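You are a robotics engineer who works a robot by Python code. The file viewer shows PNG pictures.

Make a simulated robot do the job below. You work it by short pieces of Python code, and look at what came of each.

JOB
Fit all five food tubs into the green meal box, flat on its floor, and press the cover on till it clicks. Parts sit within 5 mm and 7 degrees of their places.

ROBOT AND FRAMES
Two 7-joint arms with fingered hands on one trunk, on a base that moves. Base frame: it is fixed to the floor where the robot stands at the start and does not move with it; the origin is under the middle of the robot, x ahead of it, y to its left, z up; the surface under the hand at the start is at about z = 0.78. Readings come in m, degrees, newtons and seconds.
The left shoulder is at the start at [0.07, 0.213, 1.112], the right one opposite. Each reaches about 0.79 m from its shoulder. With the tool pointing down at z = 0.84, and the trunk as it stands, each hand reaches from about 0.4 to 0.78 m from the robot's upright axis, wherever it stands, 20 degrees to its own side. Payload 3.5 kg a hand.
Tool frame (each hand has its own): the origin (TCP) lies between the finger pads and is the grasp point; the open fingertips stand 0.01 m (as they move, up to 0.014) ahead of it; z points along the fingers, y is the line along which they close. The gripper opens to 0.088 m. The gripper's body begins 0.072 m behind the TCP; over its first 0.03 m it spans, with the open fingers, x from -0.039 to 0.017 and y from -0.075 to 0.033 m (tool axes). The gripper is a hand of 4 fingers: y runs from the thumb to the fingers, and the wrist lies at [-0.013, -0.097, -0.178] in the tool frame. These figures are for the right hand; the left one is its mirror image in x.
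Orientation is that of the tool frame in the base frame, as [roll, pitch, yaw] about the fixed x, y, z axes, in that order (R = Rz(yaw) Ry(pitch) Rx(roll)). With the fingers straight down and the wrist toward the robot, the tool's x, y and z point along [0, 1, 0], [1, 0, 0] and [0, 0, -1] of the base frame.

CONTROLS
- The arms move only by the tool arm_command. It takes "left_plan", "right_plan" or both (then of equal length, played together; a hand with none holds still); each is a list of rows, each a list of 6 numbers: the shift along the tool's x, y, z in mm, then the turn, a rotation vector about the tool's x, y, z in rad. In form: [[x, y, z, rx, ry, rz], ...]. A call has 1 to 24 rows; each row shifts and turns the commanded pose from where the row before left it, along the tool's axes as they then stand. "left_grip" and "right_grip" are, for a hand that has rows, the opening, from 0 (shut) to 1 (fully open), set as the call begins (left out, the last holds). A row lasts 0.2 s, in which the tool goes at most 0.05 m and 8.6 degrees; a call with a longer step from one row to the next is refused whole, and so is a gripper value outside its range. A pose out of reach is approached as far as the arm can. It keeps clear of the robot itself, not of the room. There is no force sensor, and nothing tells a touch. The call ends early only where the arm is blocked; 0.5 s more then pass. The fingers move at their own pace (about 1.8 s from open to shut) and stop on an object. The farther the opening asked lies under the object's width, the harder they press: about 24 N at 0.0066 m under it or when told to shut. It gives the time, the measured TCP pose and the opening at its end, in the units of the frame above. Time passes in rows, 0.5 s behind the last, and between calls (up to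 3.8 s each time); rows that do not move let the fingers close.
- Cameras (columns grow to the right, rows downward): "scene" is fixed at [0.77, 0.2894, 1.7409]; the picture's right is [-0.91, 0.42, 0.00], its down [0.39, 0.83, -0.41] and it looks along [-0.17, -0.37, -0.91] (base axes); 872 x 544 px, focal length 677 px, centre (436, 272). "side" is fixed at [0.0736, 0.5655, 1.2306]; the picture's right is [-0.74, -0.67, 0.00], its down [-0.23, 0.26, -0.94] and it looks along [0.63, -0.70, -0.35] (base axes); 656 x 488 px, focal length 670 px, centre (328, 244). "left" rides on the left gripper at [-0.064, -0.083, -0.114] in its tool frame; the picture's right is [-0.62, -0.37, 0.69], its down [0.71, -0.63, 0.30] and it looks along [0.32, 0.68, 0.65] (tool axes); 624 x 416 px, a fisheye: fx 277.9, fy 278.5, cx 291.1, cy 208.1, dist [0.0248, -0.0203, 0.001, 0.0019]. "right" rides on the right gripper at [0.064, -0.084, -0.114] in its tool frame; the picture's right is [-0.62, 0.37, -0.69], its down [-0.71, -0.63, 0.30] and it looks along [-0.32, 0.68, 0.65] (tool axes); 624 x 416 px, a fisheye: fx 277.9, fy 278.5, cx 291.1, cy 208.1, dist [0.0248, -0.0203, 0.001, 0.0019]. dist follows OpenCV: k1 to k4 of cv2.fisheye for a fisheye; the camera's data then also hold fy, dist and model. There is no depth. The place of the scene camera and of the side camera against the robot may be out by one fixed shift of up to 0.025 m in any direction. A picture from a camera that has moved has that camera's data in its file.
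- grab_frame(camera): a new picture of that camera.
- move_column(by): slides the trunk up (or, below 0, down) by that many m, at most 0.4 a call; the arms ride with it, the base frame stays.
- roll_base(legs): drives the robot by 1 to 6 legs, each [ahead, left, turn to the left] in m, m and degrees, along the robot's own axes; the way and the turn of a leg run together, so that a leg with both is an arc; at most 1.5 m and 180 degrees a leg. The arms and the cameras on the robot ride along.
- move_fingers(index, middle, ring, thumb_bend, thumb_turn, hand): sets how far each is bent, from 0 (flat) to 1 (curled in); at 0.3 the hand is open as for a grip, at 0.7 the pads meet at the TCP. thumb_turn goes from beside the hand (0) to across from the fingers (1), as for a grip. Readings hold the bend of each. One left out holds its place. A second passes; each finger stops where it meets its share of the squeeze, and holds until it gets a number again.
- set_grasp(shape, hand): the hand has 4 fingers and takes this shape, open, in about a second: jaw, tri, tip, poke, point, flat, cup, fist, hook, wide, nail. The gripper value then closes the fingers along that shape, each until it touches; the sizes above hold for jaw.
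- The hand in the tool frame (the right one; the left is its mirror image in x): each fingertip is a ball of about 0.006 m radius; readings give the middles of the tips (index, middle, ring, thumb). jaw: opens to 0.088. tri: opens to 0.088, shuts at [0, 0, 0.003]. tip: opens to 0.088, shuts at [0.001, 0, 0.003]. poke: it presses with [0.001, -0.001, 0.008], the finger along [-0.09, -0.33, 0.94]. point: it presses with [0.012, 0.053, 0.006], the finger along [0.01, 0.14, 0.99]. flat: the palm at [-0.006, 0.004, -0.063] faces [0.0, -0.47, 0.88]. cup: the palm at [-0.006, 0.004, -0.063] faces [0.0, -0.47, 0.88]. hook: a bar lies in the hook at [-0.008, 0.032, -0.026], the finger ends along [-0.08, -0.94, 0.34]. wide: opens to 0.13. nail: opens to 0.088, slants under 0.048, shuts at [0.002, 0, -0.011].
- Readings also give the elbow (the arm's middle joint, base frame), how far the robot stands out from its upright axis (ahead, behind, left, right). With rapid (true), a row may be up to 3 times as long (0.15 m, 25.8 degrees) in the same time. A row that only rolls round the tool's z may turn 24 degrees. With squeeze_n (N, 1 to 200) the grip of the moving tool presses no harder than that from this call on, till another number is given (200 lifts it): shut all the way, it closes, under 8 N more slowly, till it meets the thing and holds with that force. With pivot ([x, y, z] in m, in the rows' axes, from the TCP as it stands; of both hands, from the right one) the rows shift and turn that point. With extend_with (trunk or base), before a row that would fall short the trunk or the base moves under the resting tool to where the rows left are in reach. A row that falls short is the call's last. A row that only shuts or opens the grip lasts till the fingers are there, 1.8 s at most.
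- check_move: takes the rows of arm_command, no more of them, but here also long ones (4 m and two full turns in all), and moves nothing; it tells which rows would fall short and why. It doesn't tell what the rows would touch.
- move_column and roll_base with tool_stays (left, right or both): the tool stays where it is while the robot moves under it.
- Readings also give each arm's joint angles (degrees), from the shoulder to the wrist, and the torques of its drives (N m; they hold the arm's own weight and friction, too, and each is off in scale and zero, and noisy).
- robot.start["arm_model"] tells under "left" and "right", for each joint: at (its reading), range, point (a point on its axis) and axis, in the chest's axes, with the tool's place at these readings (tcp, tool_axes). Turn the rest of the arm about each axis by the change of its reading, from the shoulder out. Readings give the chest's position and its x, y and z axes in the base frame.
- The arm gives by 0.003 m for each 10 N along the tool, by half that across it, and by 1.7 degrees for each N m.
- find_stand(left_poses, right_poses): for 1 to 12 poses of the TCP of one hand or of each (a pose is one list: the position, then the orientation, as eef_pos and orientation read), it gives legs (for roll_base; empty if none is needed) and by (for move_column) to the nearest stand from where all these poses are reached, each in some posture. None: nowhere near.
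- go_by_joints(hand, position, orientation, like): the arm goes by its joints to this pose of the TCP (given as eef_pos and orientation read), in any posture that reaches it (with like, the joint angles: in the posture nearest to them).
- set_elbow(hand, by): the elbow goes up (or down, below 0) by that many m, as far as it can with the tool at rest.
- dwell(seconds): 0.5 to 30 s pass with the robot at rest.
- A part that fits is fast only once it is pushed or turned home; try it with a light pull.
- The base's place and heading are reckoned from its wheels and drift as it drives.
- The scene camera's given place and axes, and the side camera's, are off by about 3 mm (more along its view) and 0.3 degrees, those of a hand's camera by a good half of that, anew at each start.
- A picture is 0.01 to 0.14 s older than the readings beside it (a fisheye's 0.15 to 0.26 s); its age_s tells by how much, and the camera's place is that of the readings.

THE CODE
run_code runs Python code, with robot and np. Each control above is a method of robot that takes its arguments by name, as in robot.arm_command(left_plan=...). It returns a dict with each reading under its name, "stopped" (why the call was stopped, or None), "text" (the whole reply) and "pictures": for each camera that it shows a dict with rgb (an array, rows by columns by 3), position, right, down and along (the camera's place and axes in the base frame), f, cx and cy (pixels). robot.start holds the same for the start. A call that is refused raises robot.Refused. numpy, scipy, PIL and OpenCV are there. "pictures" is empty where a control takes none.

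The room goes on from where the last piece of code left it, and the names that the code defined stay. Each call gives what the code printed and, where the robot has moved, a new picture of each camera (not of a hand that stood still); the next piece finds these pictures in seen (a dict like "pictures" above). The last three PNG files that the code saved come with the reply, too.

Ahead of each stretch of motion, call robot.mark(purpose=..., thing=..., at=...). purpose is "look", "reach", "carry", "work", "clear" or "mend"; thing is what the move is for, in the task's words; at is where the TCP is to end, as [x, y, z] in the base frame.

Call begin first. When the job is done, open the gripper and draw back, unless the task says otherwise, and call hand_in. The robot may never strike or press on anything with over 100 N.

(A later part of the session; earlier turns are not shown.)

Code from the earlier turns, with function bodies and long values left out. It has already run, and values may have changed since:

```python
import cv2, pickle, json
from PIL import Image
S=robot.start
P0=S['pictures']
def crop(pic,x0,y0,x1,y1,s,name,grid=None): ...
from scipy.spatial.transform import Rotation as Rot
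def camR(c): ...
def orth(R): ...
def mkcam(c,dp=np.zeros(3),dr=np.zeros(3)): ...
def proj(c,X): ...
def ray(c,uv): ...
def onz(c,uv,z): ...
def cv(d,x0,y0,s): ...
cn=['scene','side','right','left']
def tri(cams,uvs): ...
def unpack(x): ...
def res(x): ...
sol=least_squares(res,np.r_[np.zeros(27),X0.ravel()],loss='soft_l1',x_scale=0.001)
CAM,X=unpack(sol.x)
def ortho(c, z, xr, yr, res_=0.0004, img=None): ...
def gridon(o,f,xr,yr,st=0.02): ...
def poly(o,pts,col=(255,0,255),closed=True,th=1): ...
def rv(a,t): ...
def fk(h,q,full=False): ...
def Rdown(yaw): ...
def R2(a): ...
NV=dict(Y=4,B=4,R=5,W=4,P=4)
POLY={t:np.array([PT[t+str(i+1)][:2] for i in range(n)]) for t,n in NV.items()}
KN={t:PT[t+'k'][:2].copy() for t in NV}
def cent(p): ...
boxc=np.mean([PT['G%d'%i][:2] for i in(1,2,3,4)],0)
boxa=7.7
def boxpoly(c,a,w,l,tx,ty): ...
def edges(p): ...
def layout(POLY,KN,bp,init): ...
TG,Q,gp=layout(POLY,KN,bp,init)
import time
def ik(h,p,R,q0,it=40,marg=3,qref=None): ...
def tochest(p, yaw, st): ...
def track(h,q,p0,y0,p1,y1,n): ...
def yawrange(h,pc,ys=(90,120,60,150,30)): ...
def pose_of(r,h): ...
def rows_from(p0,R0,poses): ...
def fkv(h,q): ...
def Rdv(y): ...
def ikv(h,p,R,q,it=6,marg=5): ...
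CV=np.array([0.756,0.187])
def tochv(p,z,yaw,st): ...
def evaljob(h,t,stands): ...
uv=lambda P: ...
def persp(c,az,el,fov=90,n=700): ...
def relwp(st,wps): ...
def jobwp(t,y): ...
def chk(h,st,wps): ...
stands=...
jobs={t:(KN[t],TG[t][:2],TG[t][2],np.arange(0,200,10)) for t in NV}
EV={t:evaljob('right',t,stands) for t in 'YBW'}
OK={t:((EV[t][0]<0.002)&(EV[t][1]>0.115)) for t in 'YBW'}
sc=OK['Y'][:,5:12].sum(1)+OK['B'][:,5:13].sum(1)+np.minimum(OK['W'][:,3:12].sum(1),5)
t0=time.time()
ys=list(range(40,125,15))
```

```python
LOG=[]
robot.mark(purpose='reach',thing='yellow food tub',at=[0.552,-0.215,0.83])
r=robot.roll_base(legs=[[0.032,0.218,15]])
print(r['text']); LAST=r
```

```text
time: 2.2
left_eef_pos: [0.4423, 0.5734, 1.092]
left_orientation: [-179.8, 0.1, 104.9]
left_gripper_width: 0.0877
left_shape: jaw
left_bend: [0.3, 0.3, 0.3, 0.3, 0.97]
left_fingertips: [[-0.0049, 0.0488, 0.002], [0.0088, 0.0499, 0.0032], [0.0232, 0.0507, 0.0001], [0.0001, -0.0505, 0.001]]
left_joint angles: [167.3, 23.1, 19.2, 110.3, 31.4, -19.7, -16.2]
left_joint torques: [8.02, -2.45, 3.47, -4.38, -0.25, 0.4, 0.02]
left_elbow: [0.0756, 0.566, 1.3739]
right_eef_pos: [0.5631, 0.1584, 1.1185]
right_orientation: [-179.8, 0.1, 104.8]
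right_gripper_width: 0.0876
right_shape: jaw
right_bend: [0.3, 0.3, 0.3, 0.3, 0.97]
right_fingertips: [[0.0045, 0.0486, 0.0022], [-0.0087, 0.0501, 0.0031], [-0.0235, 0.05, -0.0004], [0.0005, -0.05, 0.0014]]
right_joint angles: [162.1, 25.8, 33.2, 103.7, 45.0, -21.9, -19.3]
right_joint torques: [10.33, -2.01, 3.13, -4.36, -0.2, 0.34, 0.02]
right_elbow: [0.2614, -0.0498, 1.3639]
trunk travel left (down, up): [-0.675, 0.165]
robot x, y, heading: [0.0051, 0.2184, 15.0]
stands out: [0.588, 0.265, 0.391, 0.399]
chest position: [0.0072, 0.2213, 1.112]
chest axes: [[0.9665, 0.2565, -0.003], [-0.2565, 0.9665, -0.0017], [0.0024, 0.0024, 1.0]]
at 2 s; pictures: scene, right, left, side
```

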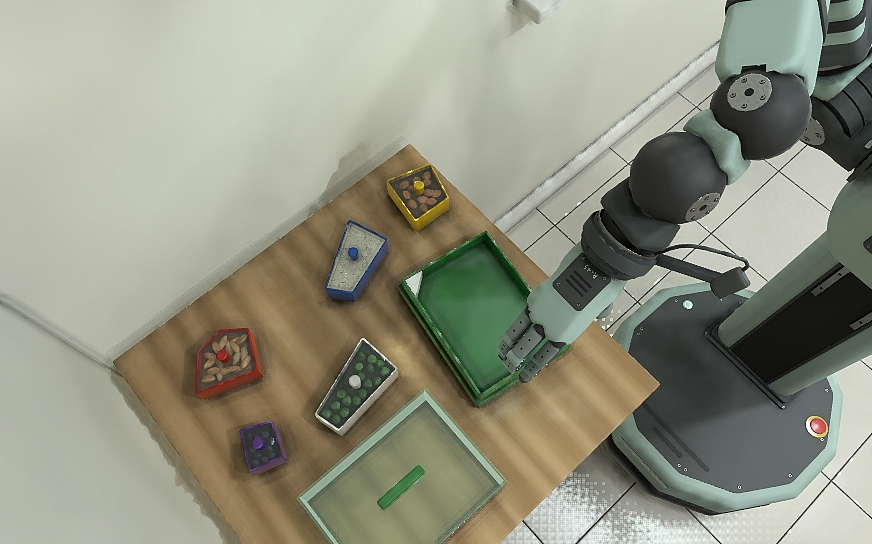

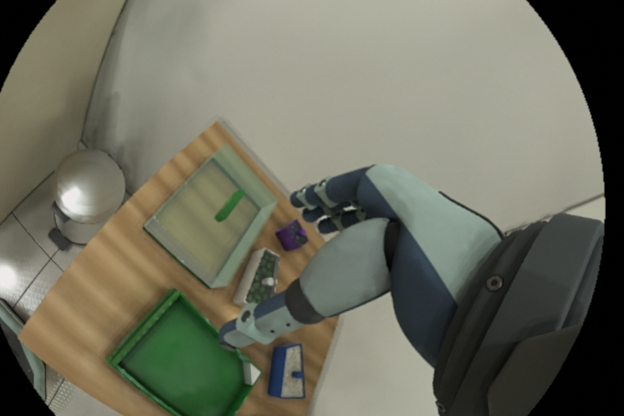

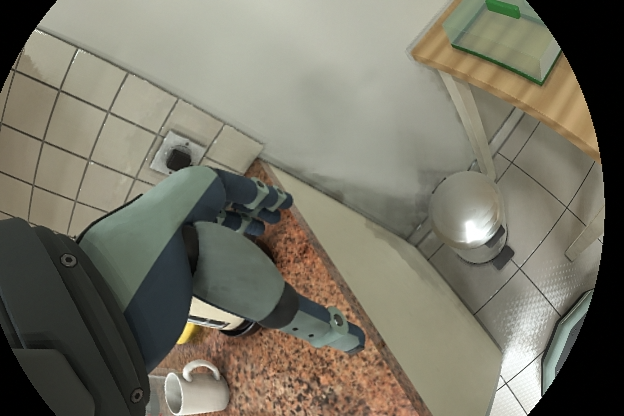

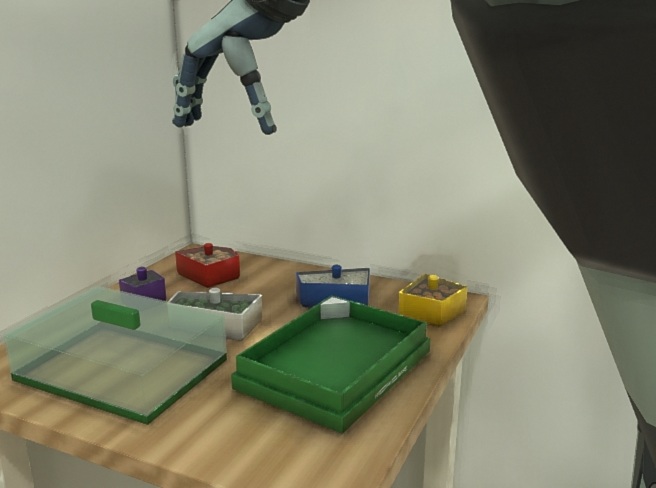

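```python
PA=dict(seen)
def yaw_of(R): return np.degrees(np.arctan2(R[1,0]+R[0,1],R[0,0]-R[1,1]))
def plan(h,wps,sm=0.4,start=None):
    # wps: (pos,yaw,speed m/s[,deg/s]); yaw is unwrapped from YAW[h]
    p0,R0=pose_of(LAST,h) if start is None else start
    y0=yaw_of(R0); y0+=360*np.round((YAW[h]-y0)/360)
    tilt0=Rot.from_matrix(R0@Rdown(y0).T).as_rotvec()
    K=[np.r_[p0,y0,tilt0]];T=[0]
    for w in wps:
        k=np.r_[w[0],w[1],(w[4] if len(w)>4 else np.zeros(3))]; wm=w[3] if len(w)>3 and w[3] else 38
        T.append(T[-1]+max(np.linalg.norm(k[:3]-K[-1][:3])/w[2],abs(k[3]-K[-1][3])/wm,1e-3));K.append(k)
    K=np.array(K);tot=T[-1]+sm;n=int(np.ceil(tot/0.2-1e-6));poses=[]
    for i in range(1,n+1):
        tt=i*tot/n-np.linspace(0,sm,21); k=np.array([np.interp(tt,T,K[:,j]).mean() for j in range(7)])
        poses.append((k[:3],Rot.from_rotvec(k[4:]).as_matrix()@Rdown(k[3])))
    return rows_from(p0,R0,poses),poses
def brief(r,h='right'):
    print('t',r['time'],'stopped',r['stopped'],'pos',r[h+'_eef_pos'],r[h+'_orientation'],'w',r[h+'_gripper_width'],'\n tips',r[h+'_fingertips'],'\n q',r[h+'_joint angles'],'tau',r[h+'_joint torques'],'elbow',r[h+'_elbow'],'chest',r['chest position'])
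def go(h,wps,grip=None,sm=0.4,check=True,**kw):
    global LAST
    rows,poses=plan(h,wps,sm)
    assert len(rows)<=24,len(rows)
    if check:
        t=robot.check_move(**{h+'_plan':rows})['text']
        if not t.startswith('every'): print('NOT MOVED:',t); raise RuntimeError('reach')
    a={h+'_plan':rows}
    if grip is not None:a[h+'_grip']=grip
    LAST=robot.arm_command(**a,**kw); YAW[h]=wps[-1][1]; LOG.append(LAST); brief(LAST,h); return LAST
YAW=dict(right=105,left=105)
LAST=robot.set_grasp(shape='tri',hand='right'); brief(LAST)
robot.mark(purpose='reach',thing='yellow food tub',at=[0.552,-0.215,0.831])
r=go('right',[([0.552,-0.19,0.92],88,0.22),([0.552,-0.215,0.875],88,0.12)],grip=0.5)
```

```text
t 3.1 stopped None pos [0.5633, 0.1569, 1.1188] [-179.9, 0.0, 104.7] w 0.0863 
 tips [[0.0075, 0.0487, 0.0025], [-0.0063, 0.0497, 0.0026], [-0.0205, -0.0064, -0.0429], [0.0005, -0.05, 0.0014]] 
 q [162.1, 25.8, 33.1, 103.7, 45.1, -21.9, -19.3] tau [10.02, -2.28, 3.58, -4.86, -0.27, 0.28, -0.01] elbow [0.2614, -0.0498, 1.3639] chest [0.0064, 0.2192, 1.1115]
t 6.9 stopped None pos [0.5508, -0.2144, 0.8738] [179.9, -0.2, 88.4] w 0.0435 
 tips [[0.0068, 0.0277, 0.0038], [-0.0073, 0.0285, 0.0033], [-0.0212, -0.0061, -0.0467], [-0.0004, -0.0285, 0.0033]] 
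 q [144.9, 102.6, 48.4, 95.2, 66.0, 15.8, -84.0] tau [5.35, -10.5, 6.39, 1.62, -0.8, 0.01, -0.01] elbow [0.1933, -0.2521, 1.0636] chest [0.0066, 0.2177, 1.1086]
at 7 s; pictures: scene, right, left, side
```

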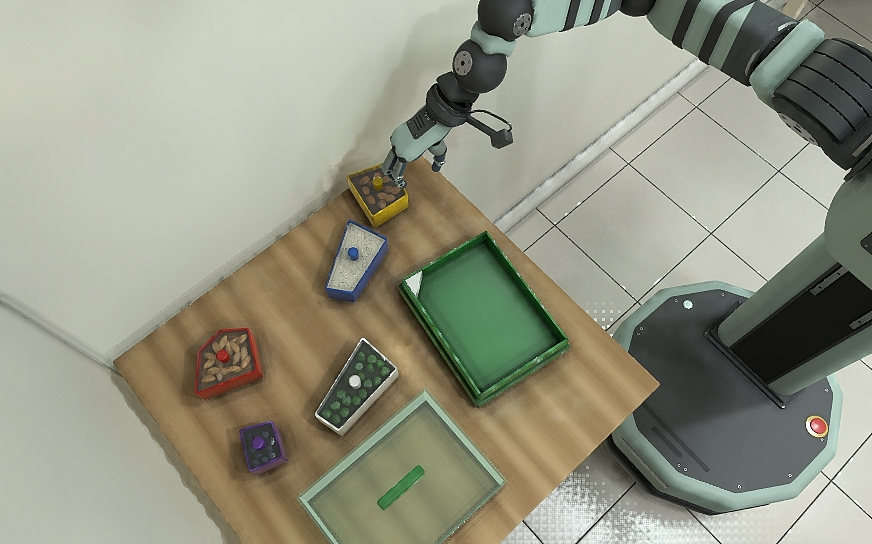

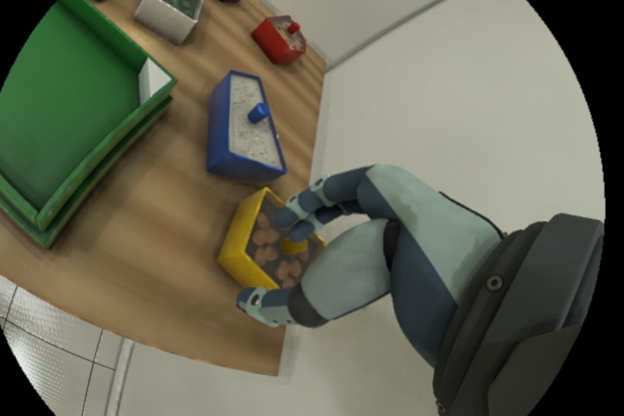

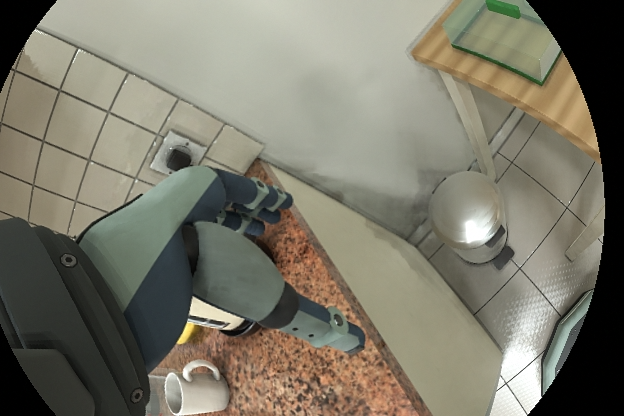

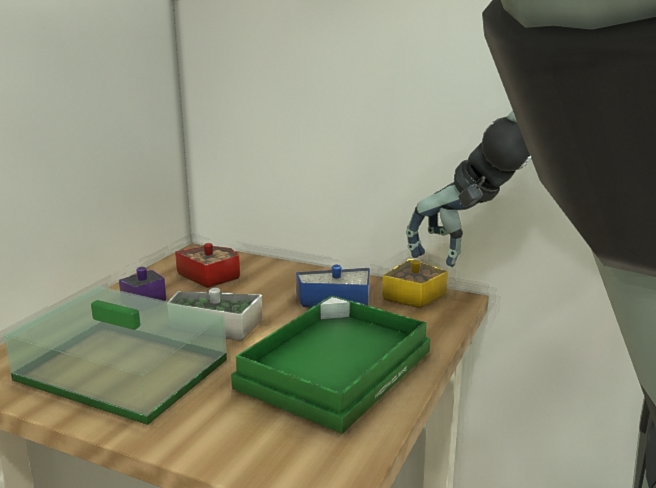

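```python
PB=dict(seen)
print(LAST['text'][:300])
crop(PB['scene'],320,130,470,240,8,'a.png',10)
crop(PB['right'],0,0,380,400,3,'b.png',20)
crop(PB['side'],360,190,500,330,7,'c.png',10)
print(onz(CAM['scene'],[(378,180.5)],0.837))
```

```text
time: 6.9
left_eef_pos: [0.4426, 0.57, 1.0919]
left_orientation: [-179.9, -0.1, 104.8]
left_gripper_width: 0.0877
left_shape: jaw
left_bend: [0.3, 0.3, 0.3, 0.3, 0.97]
left_fingertips: [[-0.0049, 0.0488, 0.002], [0.0088, 0.0499, 0.0032], [0.0232, 0.0507, 0.0001], [0.0001, -0.0505, 0.001]]
left_joint
[[ 0.606  -0.2493  0.837 ]]
at 7 s; pictures: a.png, b.png, c.png
```

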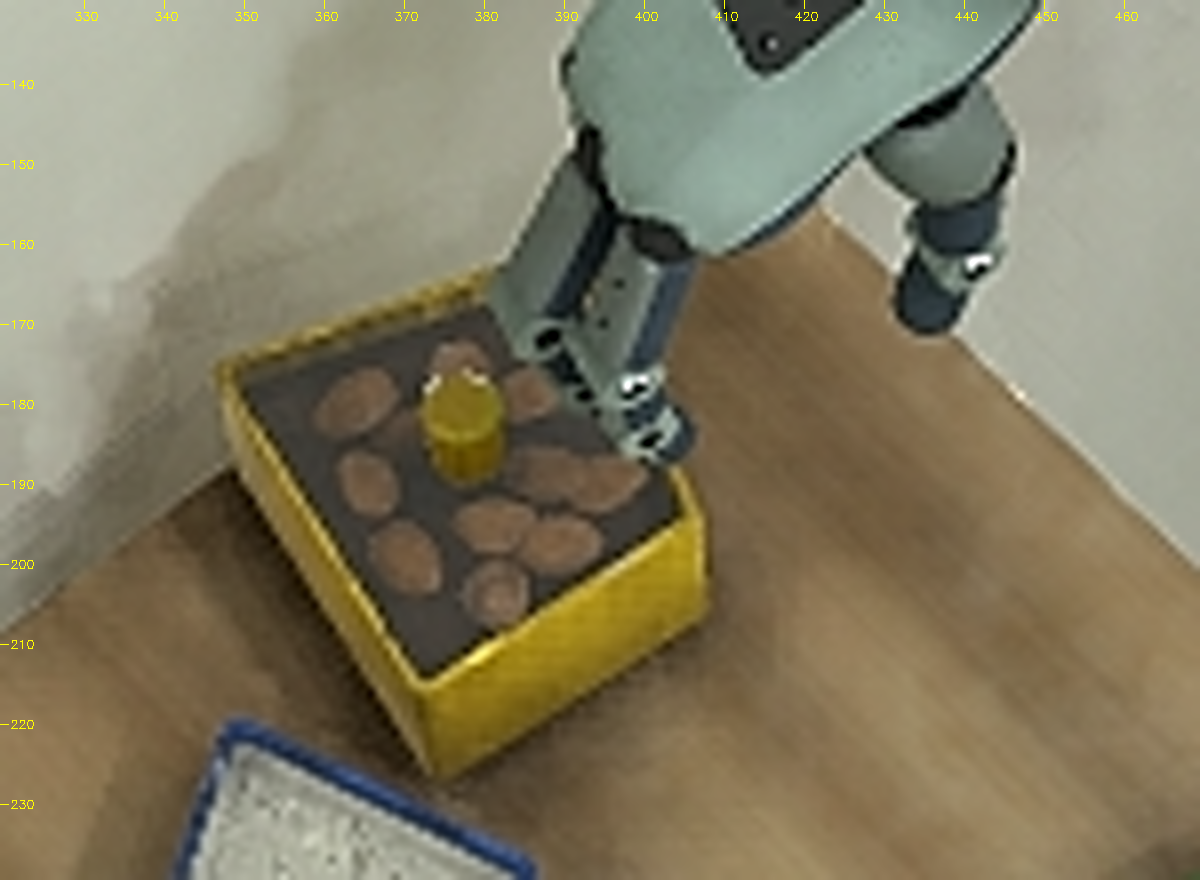

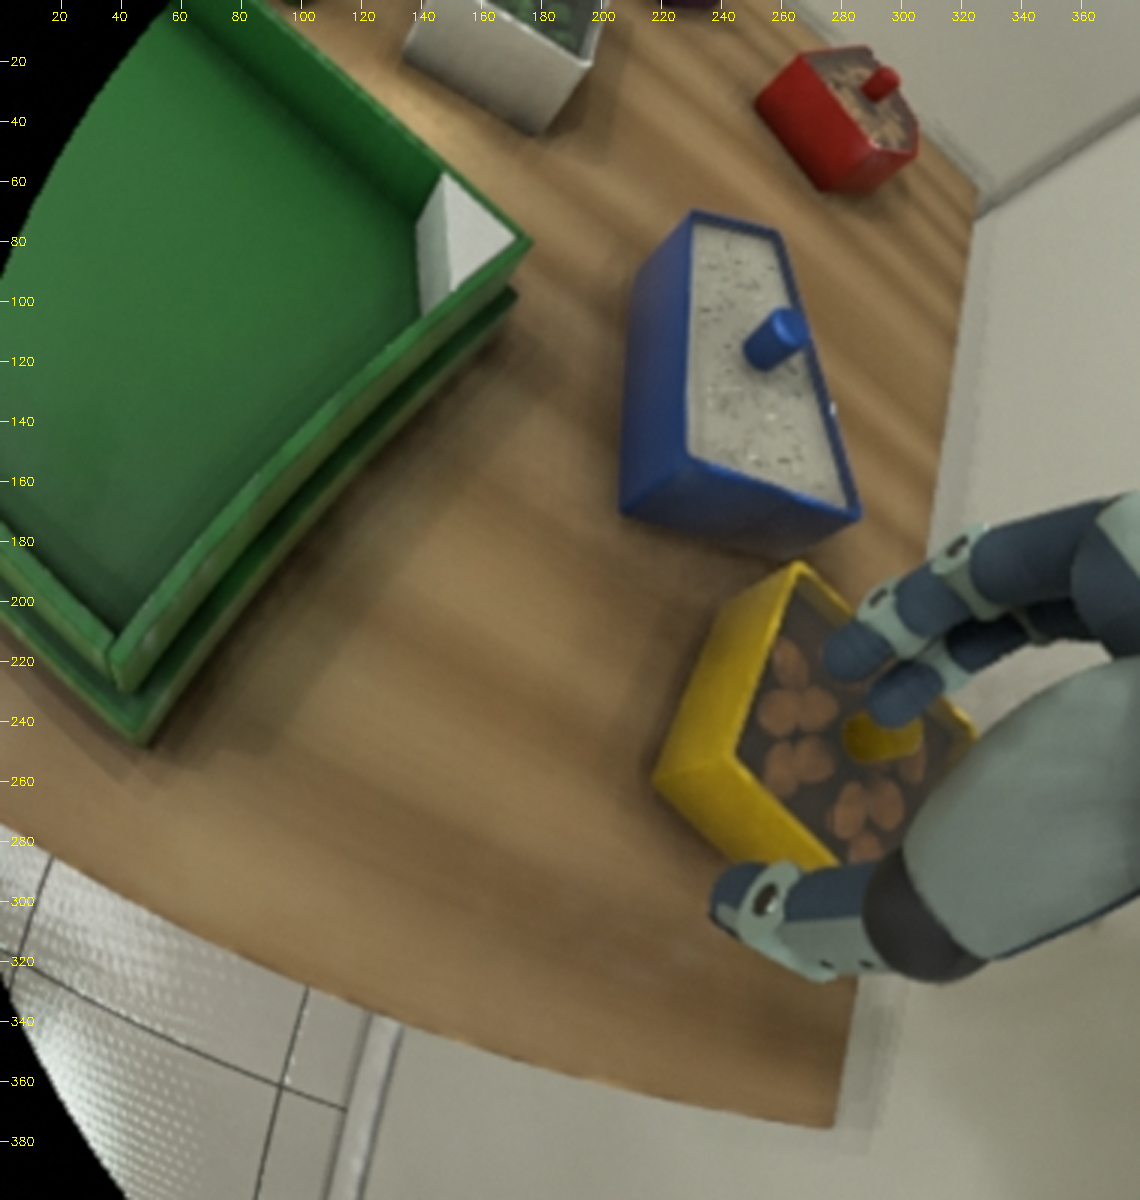

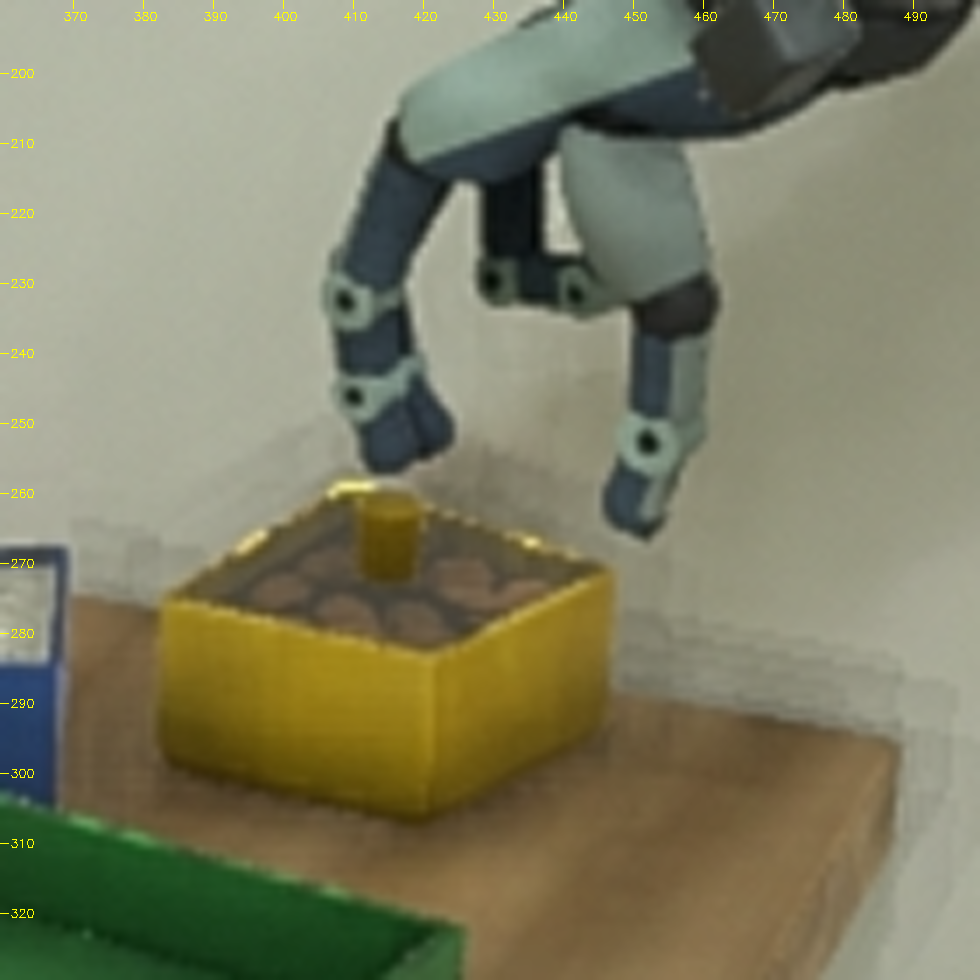

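```python
from scipy.ndimage import map_coordinates, gaussian_filter1d
PAR={};SIG={};PRI={}
def addp(k,v,s):
    PAR[k]=np.atleast_1d(np.array(v,float));PRI[k]=PAR[k].copy();SIG[k]=np.broadcast_to(np.array(s,float),PAR[k].shape).copy()
for i,c in enumerate(cn):
    addp('cam_'+c,np.zeros(6),[0.003]*3+[0.005]*3 if i<2 else [0.0015]*3+[0.003]*3)
    PAR['cam_'+c][3:]=sol.x[6*i+3:6*i+6]
    PAR['cam_'+c][:3]=sol.x[6*i:6*i+3] if i<2 else orth(camR(P0[c])).T@sol.x[6*i:6*i+3]
addp('shift',np.zeros(3),0.015);PAR['shift']=sol.x[24:27].copy()
addp('stand0',np.zeros(3),1e-6);addp('standA',np.zeros(3),[0.006,0.006,0.01])
STC=dict(stand0=np.zeros(2),standA=np.array([0.005,0.218]))
addp('zt',0.78,0.003);addp('tub',[0.0405,0.0,0.002,0.0165,0.0075],[0.003,0.002,0.001,0.003,0.002]) # height, bottom inset, wall, knob h, knob r
for t in NV:
    addp('sh'+t,(POLY[t]-KN[t]).ravel(),0.003); addp('po'+t+'0',[*KN[t],0],[0.01,0.01,1e-5])
addp('poY1',[0.606,-0.2493,np.radians(-3)],[0.01,0.01,0.1])
addp('box0',[*boxc,np.radians(boxa)],[0.01,0.01,0.1])
addp('box',[0.075,0.1025,0.003,0.0445,0.004,0.02,0.02,0.029,0.029,0.044],[0.003]*10) # a,b,wall,h,shoulder w,shoulder h,floor h,tx,ty,corner h
VIEWS={}
def addview(name,cname,pic,stand,objs,w=1.0):
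    VIEWS[name]=dict(c=cname,pic=pic,stand=stand,objs=objs,w=w,img=pic['rgb'].astype(np.float32),R=orth(camR(pic)))
    if cname in('left','right'): addp('n_'+name,np.zeros(6),[0.0006]*3+[0.002]*3)
def Rz(a): return np.array([[np.cos(a),-np.sin(a),0],[np.sin(a),np.cos(a),0],[0,0,1]])
def rvm(v):
    a=np.linalg.norm(v); return np.eye(3) if a<1e-12 else rv(v,a)
def r2w(p,R,stand,P=None):
    P=P or PAR;s=P[stand];c=np.r_[STC[stand],0];Z=Rz(s[2]);return Z@(np.array(p)-c)+c+np.r_[s[:2],0],Z@R
def w2r(p,yaw,stand):
    s=PAR[stand];c=np.r_[STC[stand],0];return Rz(-s[2])@(np.array(p)-c-np.r_[s[:2],0])+c,yaw-np.degrees(s[2])
def vcam(name,P=None):
    P=P or PAR;v=VIEWS[name];pic=v['pic'];k=P['cam_'+v['c']]
    d={a:pic[a] for a in('f','cx','cy','fy','dist','model','rgb') if a in pic}
    if v['c'] in('scene','side'):
        d['p']=pic['position']+k[:3]+P['shift'];d['R']=v['R']@rvm(k[3:])
    else:
        n=P['n_'+name];d['p'],d['R']=r2w(pic['position']+v['R']@k[:3]+n[:3],rvm(n[3:])@v['R']@rvm(k[3:]),v['stand'],P)
    return d
def inset(p,d):
    n,o=edges(p);o=o-d
    return np.array([np.linalg.solve(np.array([n[i-1],n[i]]),[o[i-1],o[i]]) for i in range(len(p))])
def place(X,key,P,z0):
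    q=P[key]
    if len(q)==3: return X@Rz(q[2]).T+np.r_[q[:2],z0]
    return (X-[0,0,0.04])@(rvm(np.r_[q[4:6],0])@Rz(q[2])).T+np.r_[q[:2],q[3]+0.04]
def ring(p,z): return np.c_[p,np.full(len(p),z)]
def rect(a,b): return np.array([[a,-b],[-a,-b],[-a,b],[a,b]])
def verts(t,key,P):
    zt=P['zt'][0]
    if t in NV:
        h,ins,w,kh,kr=P['tub'];p=P['sh'+t].reshape(-1,2);a=-np.arange(12)*np.pi/6;k=kr*np.c_[np.cos(a),np.sin(a)]
        d=dict(top=ring(p,h),bot=ring(inset(p,ins),0),inn=ring(inset(p,w),h),kt=ring(k,h+kh),kb=ring(k,h))
        z0=zt+(P['box'][6] if key.startswith('in') else 0)
    elif t=='G':
        a,b,w,h,sw,sh,fh,tx,ty,ch=P['box']
        d=dict(top=ring(rect(a,b),h),inn=ring(rect(a-w,b-w),h),flo=ring(rect(a-w,b-w),fh),sht=ring(rect(a+sw,b+sw),sh),shi=ring(rect(a,b),sh),bot=ring(rect(a+sw,b+sw),0))
        tr=np.array([[a-w,-b+w],[a-w-tx,-b+w],[a-w,-b+w+ty]]);d['tri']=ring(tr,ch);d['trb']=ring(tr,fh);z0=zt
    else:
        a,b,h,bh,hl,hw,hh=P['cov']
        d=dict(top=ring(rect(a,b),h),bot=ring(rect(a,b),0),band=ring(rect(a,b),bh),kt=ring(rect(hw,hl),h+hh),kb=ring(rect(hw,hl),h));z0=zt
    return {k:place(v,key,P,z0) for k,v in d.items()}
def facing(V,cp):
    e=np.roll(V,-1,0)-V;n=np.c_[-e[:,1],e[:,0]];return ((cp[:2]-V[:,:2])*n).sum(1)/np.linalg.norm(n,axis=1)/np.linalg.norm(cp-V,axis=1)
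def segs(t,V,cp):
    # (ringA,i,ringB,j,kind) ; kind 's': object colour lies on the side of the object's middle, 'i': the reverse, 'g': any gradient
    out=[]
    def prism(top,bot,wb=True):
        f=facing(V[top],cp);n=len(f)
        for i in range(n):
            j=(i+1)%n
            if f[i]<0: out.append((top,i,top,j,'s'))
            elif wb: out.append((bot,i,bot,j,'s'))
            if f[i]*f[j]<0: out.append((top,j,bot,j,'s'))
        return f
    if t in NV:
        f=prism('top','bot');n=len(f)
        out+=[('inn',i,'inn',(i+1)%n,'i') for i in range(n) if f[i]>0.1]
        prism('kt','kb')
    elif t=='G':
        f=facing(V['top'],cp);fi=facing(V['inn'],cp)
        for i in range(4):
            j=(i+1)%4
            if f[i]<-0.3: out.append(('top',i,'top',j,'s'))
            if -0.08<f[i]<0: out.append(('sht',i,'sht',j,'s'))
            if f[i]>0.05: out.append(('bot',i,'bot',j,'s'))
            if f[i]>0.3: out.append(('sht',i,'sht',j,'g'))
            if f[i]*f[j]<0: out.append(('sht',j,'bot',j,'s'))
            out.append(('inn',i,'inn',j,'g'))
        out+=[('tri',i,'tri',(i+1)%3,'w') for i in range(3) if not(i==1 and facing(V['tri'],cp)[1]>0)]
        if facing(V['tri'],cp)[1]>0.1: out+=[('trb',1,'trb',2,'w'),('tri',1,'trb',1,'w'),('tri',2,'trb',2,'w')]
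    else:
        f=prism('kt','kb');f=facing(V['top'],cp)
        for i in range(4):
            j=(i+1)%4
            if f[i]>0.05: out+=[('bot',i,'bot',j,'s')]
            if f[i]>0.3: out+=[('band',i,'band',j,'g')]
            if f[i]<-0.05: out.append(('top',i,'top',j,'g'))
            if f[i]*f[j]<0: out.append(('top',j,'band',j,'g'))
    return out
def score(t,c):
    c=c+6;s=c.sum(-1);r,g,b=c[...,0]/s,c[...,1]/s,c[...,2]/s
    return dict(Y=(g-b-0.2)*5,B=(b-r-0.06)*5,R=(r-g-0.2)*5,W=np.minimum((0.09-np.abs(r-b)-np.abs(g-(r+b)/2))*12,(s/3-70)/60),P=((r+b)/2-g-0.04)*10,G=(g-r-0.05)*6,C=(g-r-0.05)*6)[t]
def hit(V,top,bot,cp,X):
    T,B=V[top],V[bot];c0=(T.mean(0)+B.mean(0))/2;up=T.mean(0)-B.mean(0);up/=np.linalg.norm(up)
    N=np.cross(up,np.roll(T,-1,0)-T);N/=np.linalg.norm(N,axis=1)[:,None];N=np.vstack([N,up,-up]);D=np.r_[(N[:-2]*T).sum(1),up@T[0],-up@B[0]]
    num=D-X@N.T-0.0005;den=(cp-X)@N.T;tt=num/np.where(np.abs(den)<1e-9,1e-9,den)
    return np.maximum(np.where(den<0,tt,-9).max(1),0)<np.where(den>0,tt,9).min(1)
def measure(name,W=2.5,only=None):
    v=VIEWS[name];c=vcam(name);M=[];AV={t:verts(t,k,PAR) for t,k in v['objs'].items()};H,Wd=v['img'].shape[:2]
    ts=np.arange(-W-2,W+2.01,0.25)
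    for t,key in v['objs'].items():
        if only and t not in only: continue
        V=AV[t];S_=[]
        for a,i,b,j,kind in segs(t,V,c['p']):
            A,B=V[a][i],V[b][j];e=proj(c,[A,B]);L=np.linalg.norm(e[1]-e[0]);kn=a in('kt','kb') and t!='C'
            if kn: s=np.array([0.5])
            elif L<8: continue
            else: s=np.linspace(3/L,1-3/L,int(min(14,max(2,L/4))))
            X=A+s[:,None]*(B-A);u=proj(c,X);d=proj(c,X+(B-A)*0.01)-u;d/=np.linalg.norm(d,axis=1)[:,None];n=np.c_[-d[:,1],d[:,0]]
            mid=(V['kt'].mean(0)+V['kb'].mean(0))/2 if a in('kt','kb') else (V['tri'].mean(0)*0.7+V['trb'].mean(0)*0.3 if kind=='w' else (V['inn'].mean(0) if kind=='i' else (V['top'].mean(0)+V['bot'].mean(0))/2))
            n*=np.sign(((u-proj(c,X+0.05*(mid-X)))*n).sum(1))[:,None]*(-1 if kind=='i' else 1)
            ok=(u[:,0]>6)&(u[:,0]<Wd-7)&(u[:,1]>6)&(u[:,1]<H-7)&((X-c['p'])@c['R'][:,2]>0)
            if c.get('model'): ok&=np.hypot(u[:,0]-c['cx'],u[:,1]-c['cy'])<305
            for t2,V2 in AV.items():
                if t2==t: continue
                if t2=='G' and (key.startswith('in') or t=='C'):
                    dz=(V2['top'][0,2]-X[:,2])/(c['p'][2]-X[:,2]);Xh=X+np.maximum(dz,0)[:,None]*(c['p']-X);nn,oo=edges(V2['inn'][:,:2])
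                    if t!='C': ok&=~((dz>0)&((Xh[:,:2]@nn.T-oo).max(1)>-0.001))
                else: ok&=~hit(V2,'top','bot',c['p'],X)
            if t in NV and a not in('kt','kb'): ok&=~hit(V,'kt','kb',c['p'],X)
            if 'mask' in v:
                ui=np.clip(np.round(u).astype(int),0,[Wd-1,H-1]);ok&=v['mask'][ui[:,1],ui[:,0]]==0
            for k in np.where(ok)[0]:
                pp=u[k]+ts[:,None]*n[k];pr=np.mean([np.stack([map_coordinates(v['img'][...,ch],[pp[:,1]+o*d[k,1],pp[:,0]+o*d[k,0]],order=1) for ch in range(3)],1) for o in((0,) if kn else(-1,0,1))],0)
                g=np.linalg.norm(gaussian_filter1d(pr,2,axis=0,order=1),axis=1)*4;sc=score('W' if kind=='w' else t,pr);I=np.arange(8,len(ts)-8)
                val=(g[I]>=g[I-1])&(g[I]>=g[I+1])&(g[I]>(4 if kind=='g' else 6))
                if kind!='g': val&=(np.maximum(sc[I-4],sc[I-7])>0)&(np.maximum(sc[I-4],sc[I-7])-sc[I+8]>0.25)
                elif t=='G': val&=(sc[I]>0)
                if not val.any(): continue
                m=I[np.argmax(np.where(val,g[I]*np.exp(-ts[I]**2/(2*W**2)),-1))];dd=0.5*(g[m-1]-g[m+1])/min(-1e-6,g[m-1]-2*g[m]+g[m+1])
                S_.append((a,i,b,j,s[k],u[k]+(ts[m]+0.25*dd)*n[k],n[k],0.6 if kind=='g' else 1.0))
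        if S_:
            off=dict(zip(V,np.cumsum([0]+[len(x) for x in V.values()])))
            M.append(dict(t=t,key=key,ia=np.array([off[x[0]]+x[1] for x in S_]),ib=np.array([off[x[2]]+x[3] for x in S_]),s=np.array([x[4] for x in S_])[:,None],m=np.array([x[5] for x in S_]),n=np.array([x[6] for x in S_]),w=np.array([x[7] for x in S_])*v['w']))
    v['M']=M
def vres(name,P,cache):
    c=vcam(name,P);r=[]
    for m in VIEWS[name]['M']:
        if m['key'] not in cache: cache[m['key']]=np.vstack(list(verts(m['t'],m['key'],P).values()))
        A=cache[m['key']];X=A[m['ia']]*(1-m['s'])+A[m['ib']]*m['s'];r.append(((proj(c,X)-m['m'])*m['n']).sum(1)*m['w'])
    return np.concatenate(r) if r else np.zeros(0)
EXTRA=[]
def fit(views,free,Ws=(4,2.5,1.5),only=None,verbose=True):
    free=[k for k in free if k in PAR];sz=np.cumsum([0]+[len(PAR[k]) for k in free])
    def mk(x):
        P=dict(PAR);P.update({k:x[sz[i]:sz[i+1]] for i,k in enumerate(free)});return P
    def f(x):
        P=mk(x);ca={};return np.concatenate([vres(v,P,ca) for v in views])
    def pri(x):
        P=mk(x);return np.concatenate([(P[k]-PRI[k])/SIG[k] for k in free]+[e(P) for e in EXTRA])
    for W in Ws:
        for v in views: measure(v,W,only)
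        x=np.concatenate([PAR[k] for k in free]);r0=f(x);p0=pri(x);E=np.eye(len(x))*1e-6
        J=np.array([(f(x+e)-r0)/1e-6 for e in E]).T;Jp=np.array([(pri(x+e)-p0)/1e-6 for e in E]).T
        for it in range(8):
            r=f(x);w=1/(1+(r/(0.35*W))**2)/0.8**2;Hs=(J.T*w)@J+Jp.T@Jp
            x=x-np.linalg.solve(Hs,(J.T*w)@r+Jp.T@pri(x))
        PAR.update({k:x[sz[i]:sz[i+1]].copy() for i,k in enumerate(free)})
    sd=np.sqrt(np.diag(np.linalg.inv(Hs)))
    if verbose: print({v:(len(vres(v,PAR,{})),round(float(np.median(np.abs(vres(v,PAR,{})))),2)) for v in views})
    return {k:sd[sz[i]:sz[i+1]] for i,k in enumerate(free)}
def overlay(name,box,s,fn=None,pts=True,extra=None):
    v=VIEWS[name];c=vcam(name);x0,y0=box[:2];o=crop(v['pic'],*box,s,None);T=lambda u:(u-[x0,y0]+0.5)*s-0.5
    for t,key in list(v['objs'].items())+(extra or []):
        V=verts(t,key,PAR)
        for a,i,b,j,kind in segs(t,V,c['p'])+[('top',i,'top',(i+1)%len(V['top']),0) for i in range(len(V['top']))]:
            X=V[a][i]+np.linspace(0,1,12)[:,None]*(V[b][j]-V[a][i])
            if ((X-c['p'])@c['R'][:,2]>0).all(): poly(o,T(proj(c,X)),(255,0,255),False)
    if pts:
        for m in v.get('M',[]):
            for u in T(m['m']): cv2.circle(o,tuple(np.round(u).astype(int)),1,(0,255,255),-1)
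    if fn: Image.fromarray(o).save(fn)
    return o
addp('cov0',[*CV,np.radians(16.1-90)],[0.01,0.01,0.1]);addp('cov',[0.079,0.106,0.063,0.008,0.035,0.006,0.02],0.003)
O0={**{t:'po'+t+'0' for t in NV},'G':'box0','C':'cov0'};O1={**O0,'Y':'poY1'}
for c in cn: addview('0'+c,c,P0[c],'stand0',O0)
addview('Aright','right',PA['right'],'standA',O0);addview('Bright','right',PB['right'],'standA',O1)
addview('Bscene','scene',PB['scene'],'standA',O1,0.7);addview('Bside','side',PB['side'],'standA',O1,0.7)
t0=time.time()
fit(['Aright','Bright'],['standA'],Ws=(8,5,3)); print(PAR['standA'])
sd=fit(list(VIEWS),[k for k in PAR if k!='stand0']);print(time.time()-t0)
for k in PAR: print(k,PAR[k]*1000, sd.get(k,np.zeros(1)).max()*1000)
overlay('Bright',(0,0,380,330),4,'a.png');overlay('0scene',(180,140,600,544),3,'b.png');overlay('0side',(0,220,500,450),3,'c.png');
```

```text
{'Aright': (300, 0.78), 'Bright': (267, 1.11)}
[-0.0026  0.0005 -0.002 ]
{'0scene': (570, 0.17), '0side': (504, 0.21), '0right': (400, 0.24), '0left': (434, 0.18), 'Aright': (297, 0.27), 'Bright': (258, 0.17), 'Bscene': (554, 0.12), 'Bside': (519, 0.16)}
19.081045389175415
cam_scene [ 1.6296 -0.1378  2.5197 -0.8211 -2.5953 -0.7825] 2.4334363039168445
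cam_side [-2.1823  0.3519 -2.4066  0.892   1.3231  2.7373] 2.423330699812547
cam_right [-1.0569  1.173  -1.8516  0.9326 -0.976   0.1845] 1.68434917294066
cam_left [-0.0524 -0.9418  0.2609  1.2443  0.1561 -2.586 ] 2.1055549565152805
shift [-13.8172   5.3521   2.8289] 2.7927084017002892
stand0 [0. 0. 0.] 0.0
standA [ 0.0922  1.6081 -1.8269] 2.2294959856939975
zt [778.7168] 1.3252750009787027
tub [41.7367  1.7951  2.0329 17.2104  7.2524] 0.27045698649644234
shY [ 39.881  -39.2085 -37.0824 -37.7038 -37.8681  31.4849  28.1173  48.3227] 0.9222707144595661
poY0 [ 552.2921 -216.5008   -0.    ] 1.3336603488782055
shB [-16.3108 -62.8704 -58.1974  -6.4653  24.512   54.9349  59.9407  29.5513] 0.5391826782405343
poB0 [ 688.292  -152.9036   -0.    ] 1.3844459421911195
shR [ -6.605  -44.33   -45.071  -29.5828 -36.4478  36.1988  54.1616  31.9274  32.2118 -25.5741] 1.466412387184333
poR0 [914.4998 -82.4334   0.    ] 1.6883519197944759
shW [-33.7775 -59.7176 -61.6066   4.7558  46.0989  51.1359  68.3256  15.6766] 0.7530959654808024
poW0 [759.9317  29.9442  -0.    ] 1.4444996516670379
shP [ 21.2501 -31.7873 -24.2311 -24.8113 -21.081   28.0371  25.2548  27.4784] 0.6564603296225471
poP0 [907.0468  53.3148   0.    ] 1.6737214392420332
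poY1 [ 607.5703 -250.3342  -50.8569] 10.442772365713132
box0 [550.2709   7.1074 134.4295] 2.176622461410298
box [ 72.6749 100.0667   0.2233  48.0314   4.3023  21.242   24.4469  29.9102  29.5747  47.4747] 0.49077041430380325
cov0 [  757.4377   187.1842 -1289.8091] 2.756128362643362
cov [ 79.0898 106.9359  67.436   11.0107  33.728    5.3841  23.1253] 0.45267504629410793
n_0right [-0.1486  0.0631  0.5229  1.2022 -1.2275  0.052 ] 1.6942584949521649
n_0left [ 0.1265 -0.0891  0.0242 -1.0334 -0.6652  0.3483] 1.765515409726077
n_Aright [ 0.1345 -0.803  -0.2602 -1.1642  0.0416 -2.0723] 1.5088625480021594
n_Bright [-0.1336  0.8191 -0.2401  0.4107  0.8962  2.3894] 1.6006030542313887
at 7 s; pictures: a.png, b.png, c.png
```

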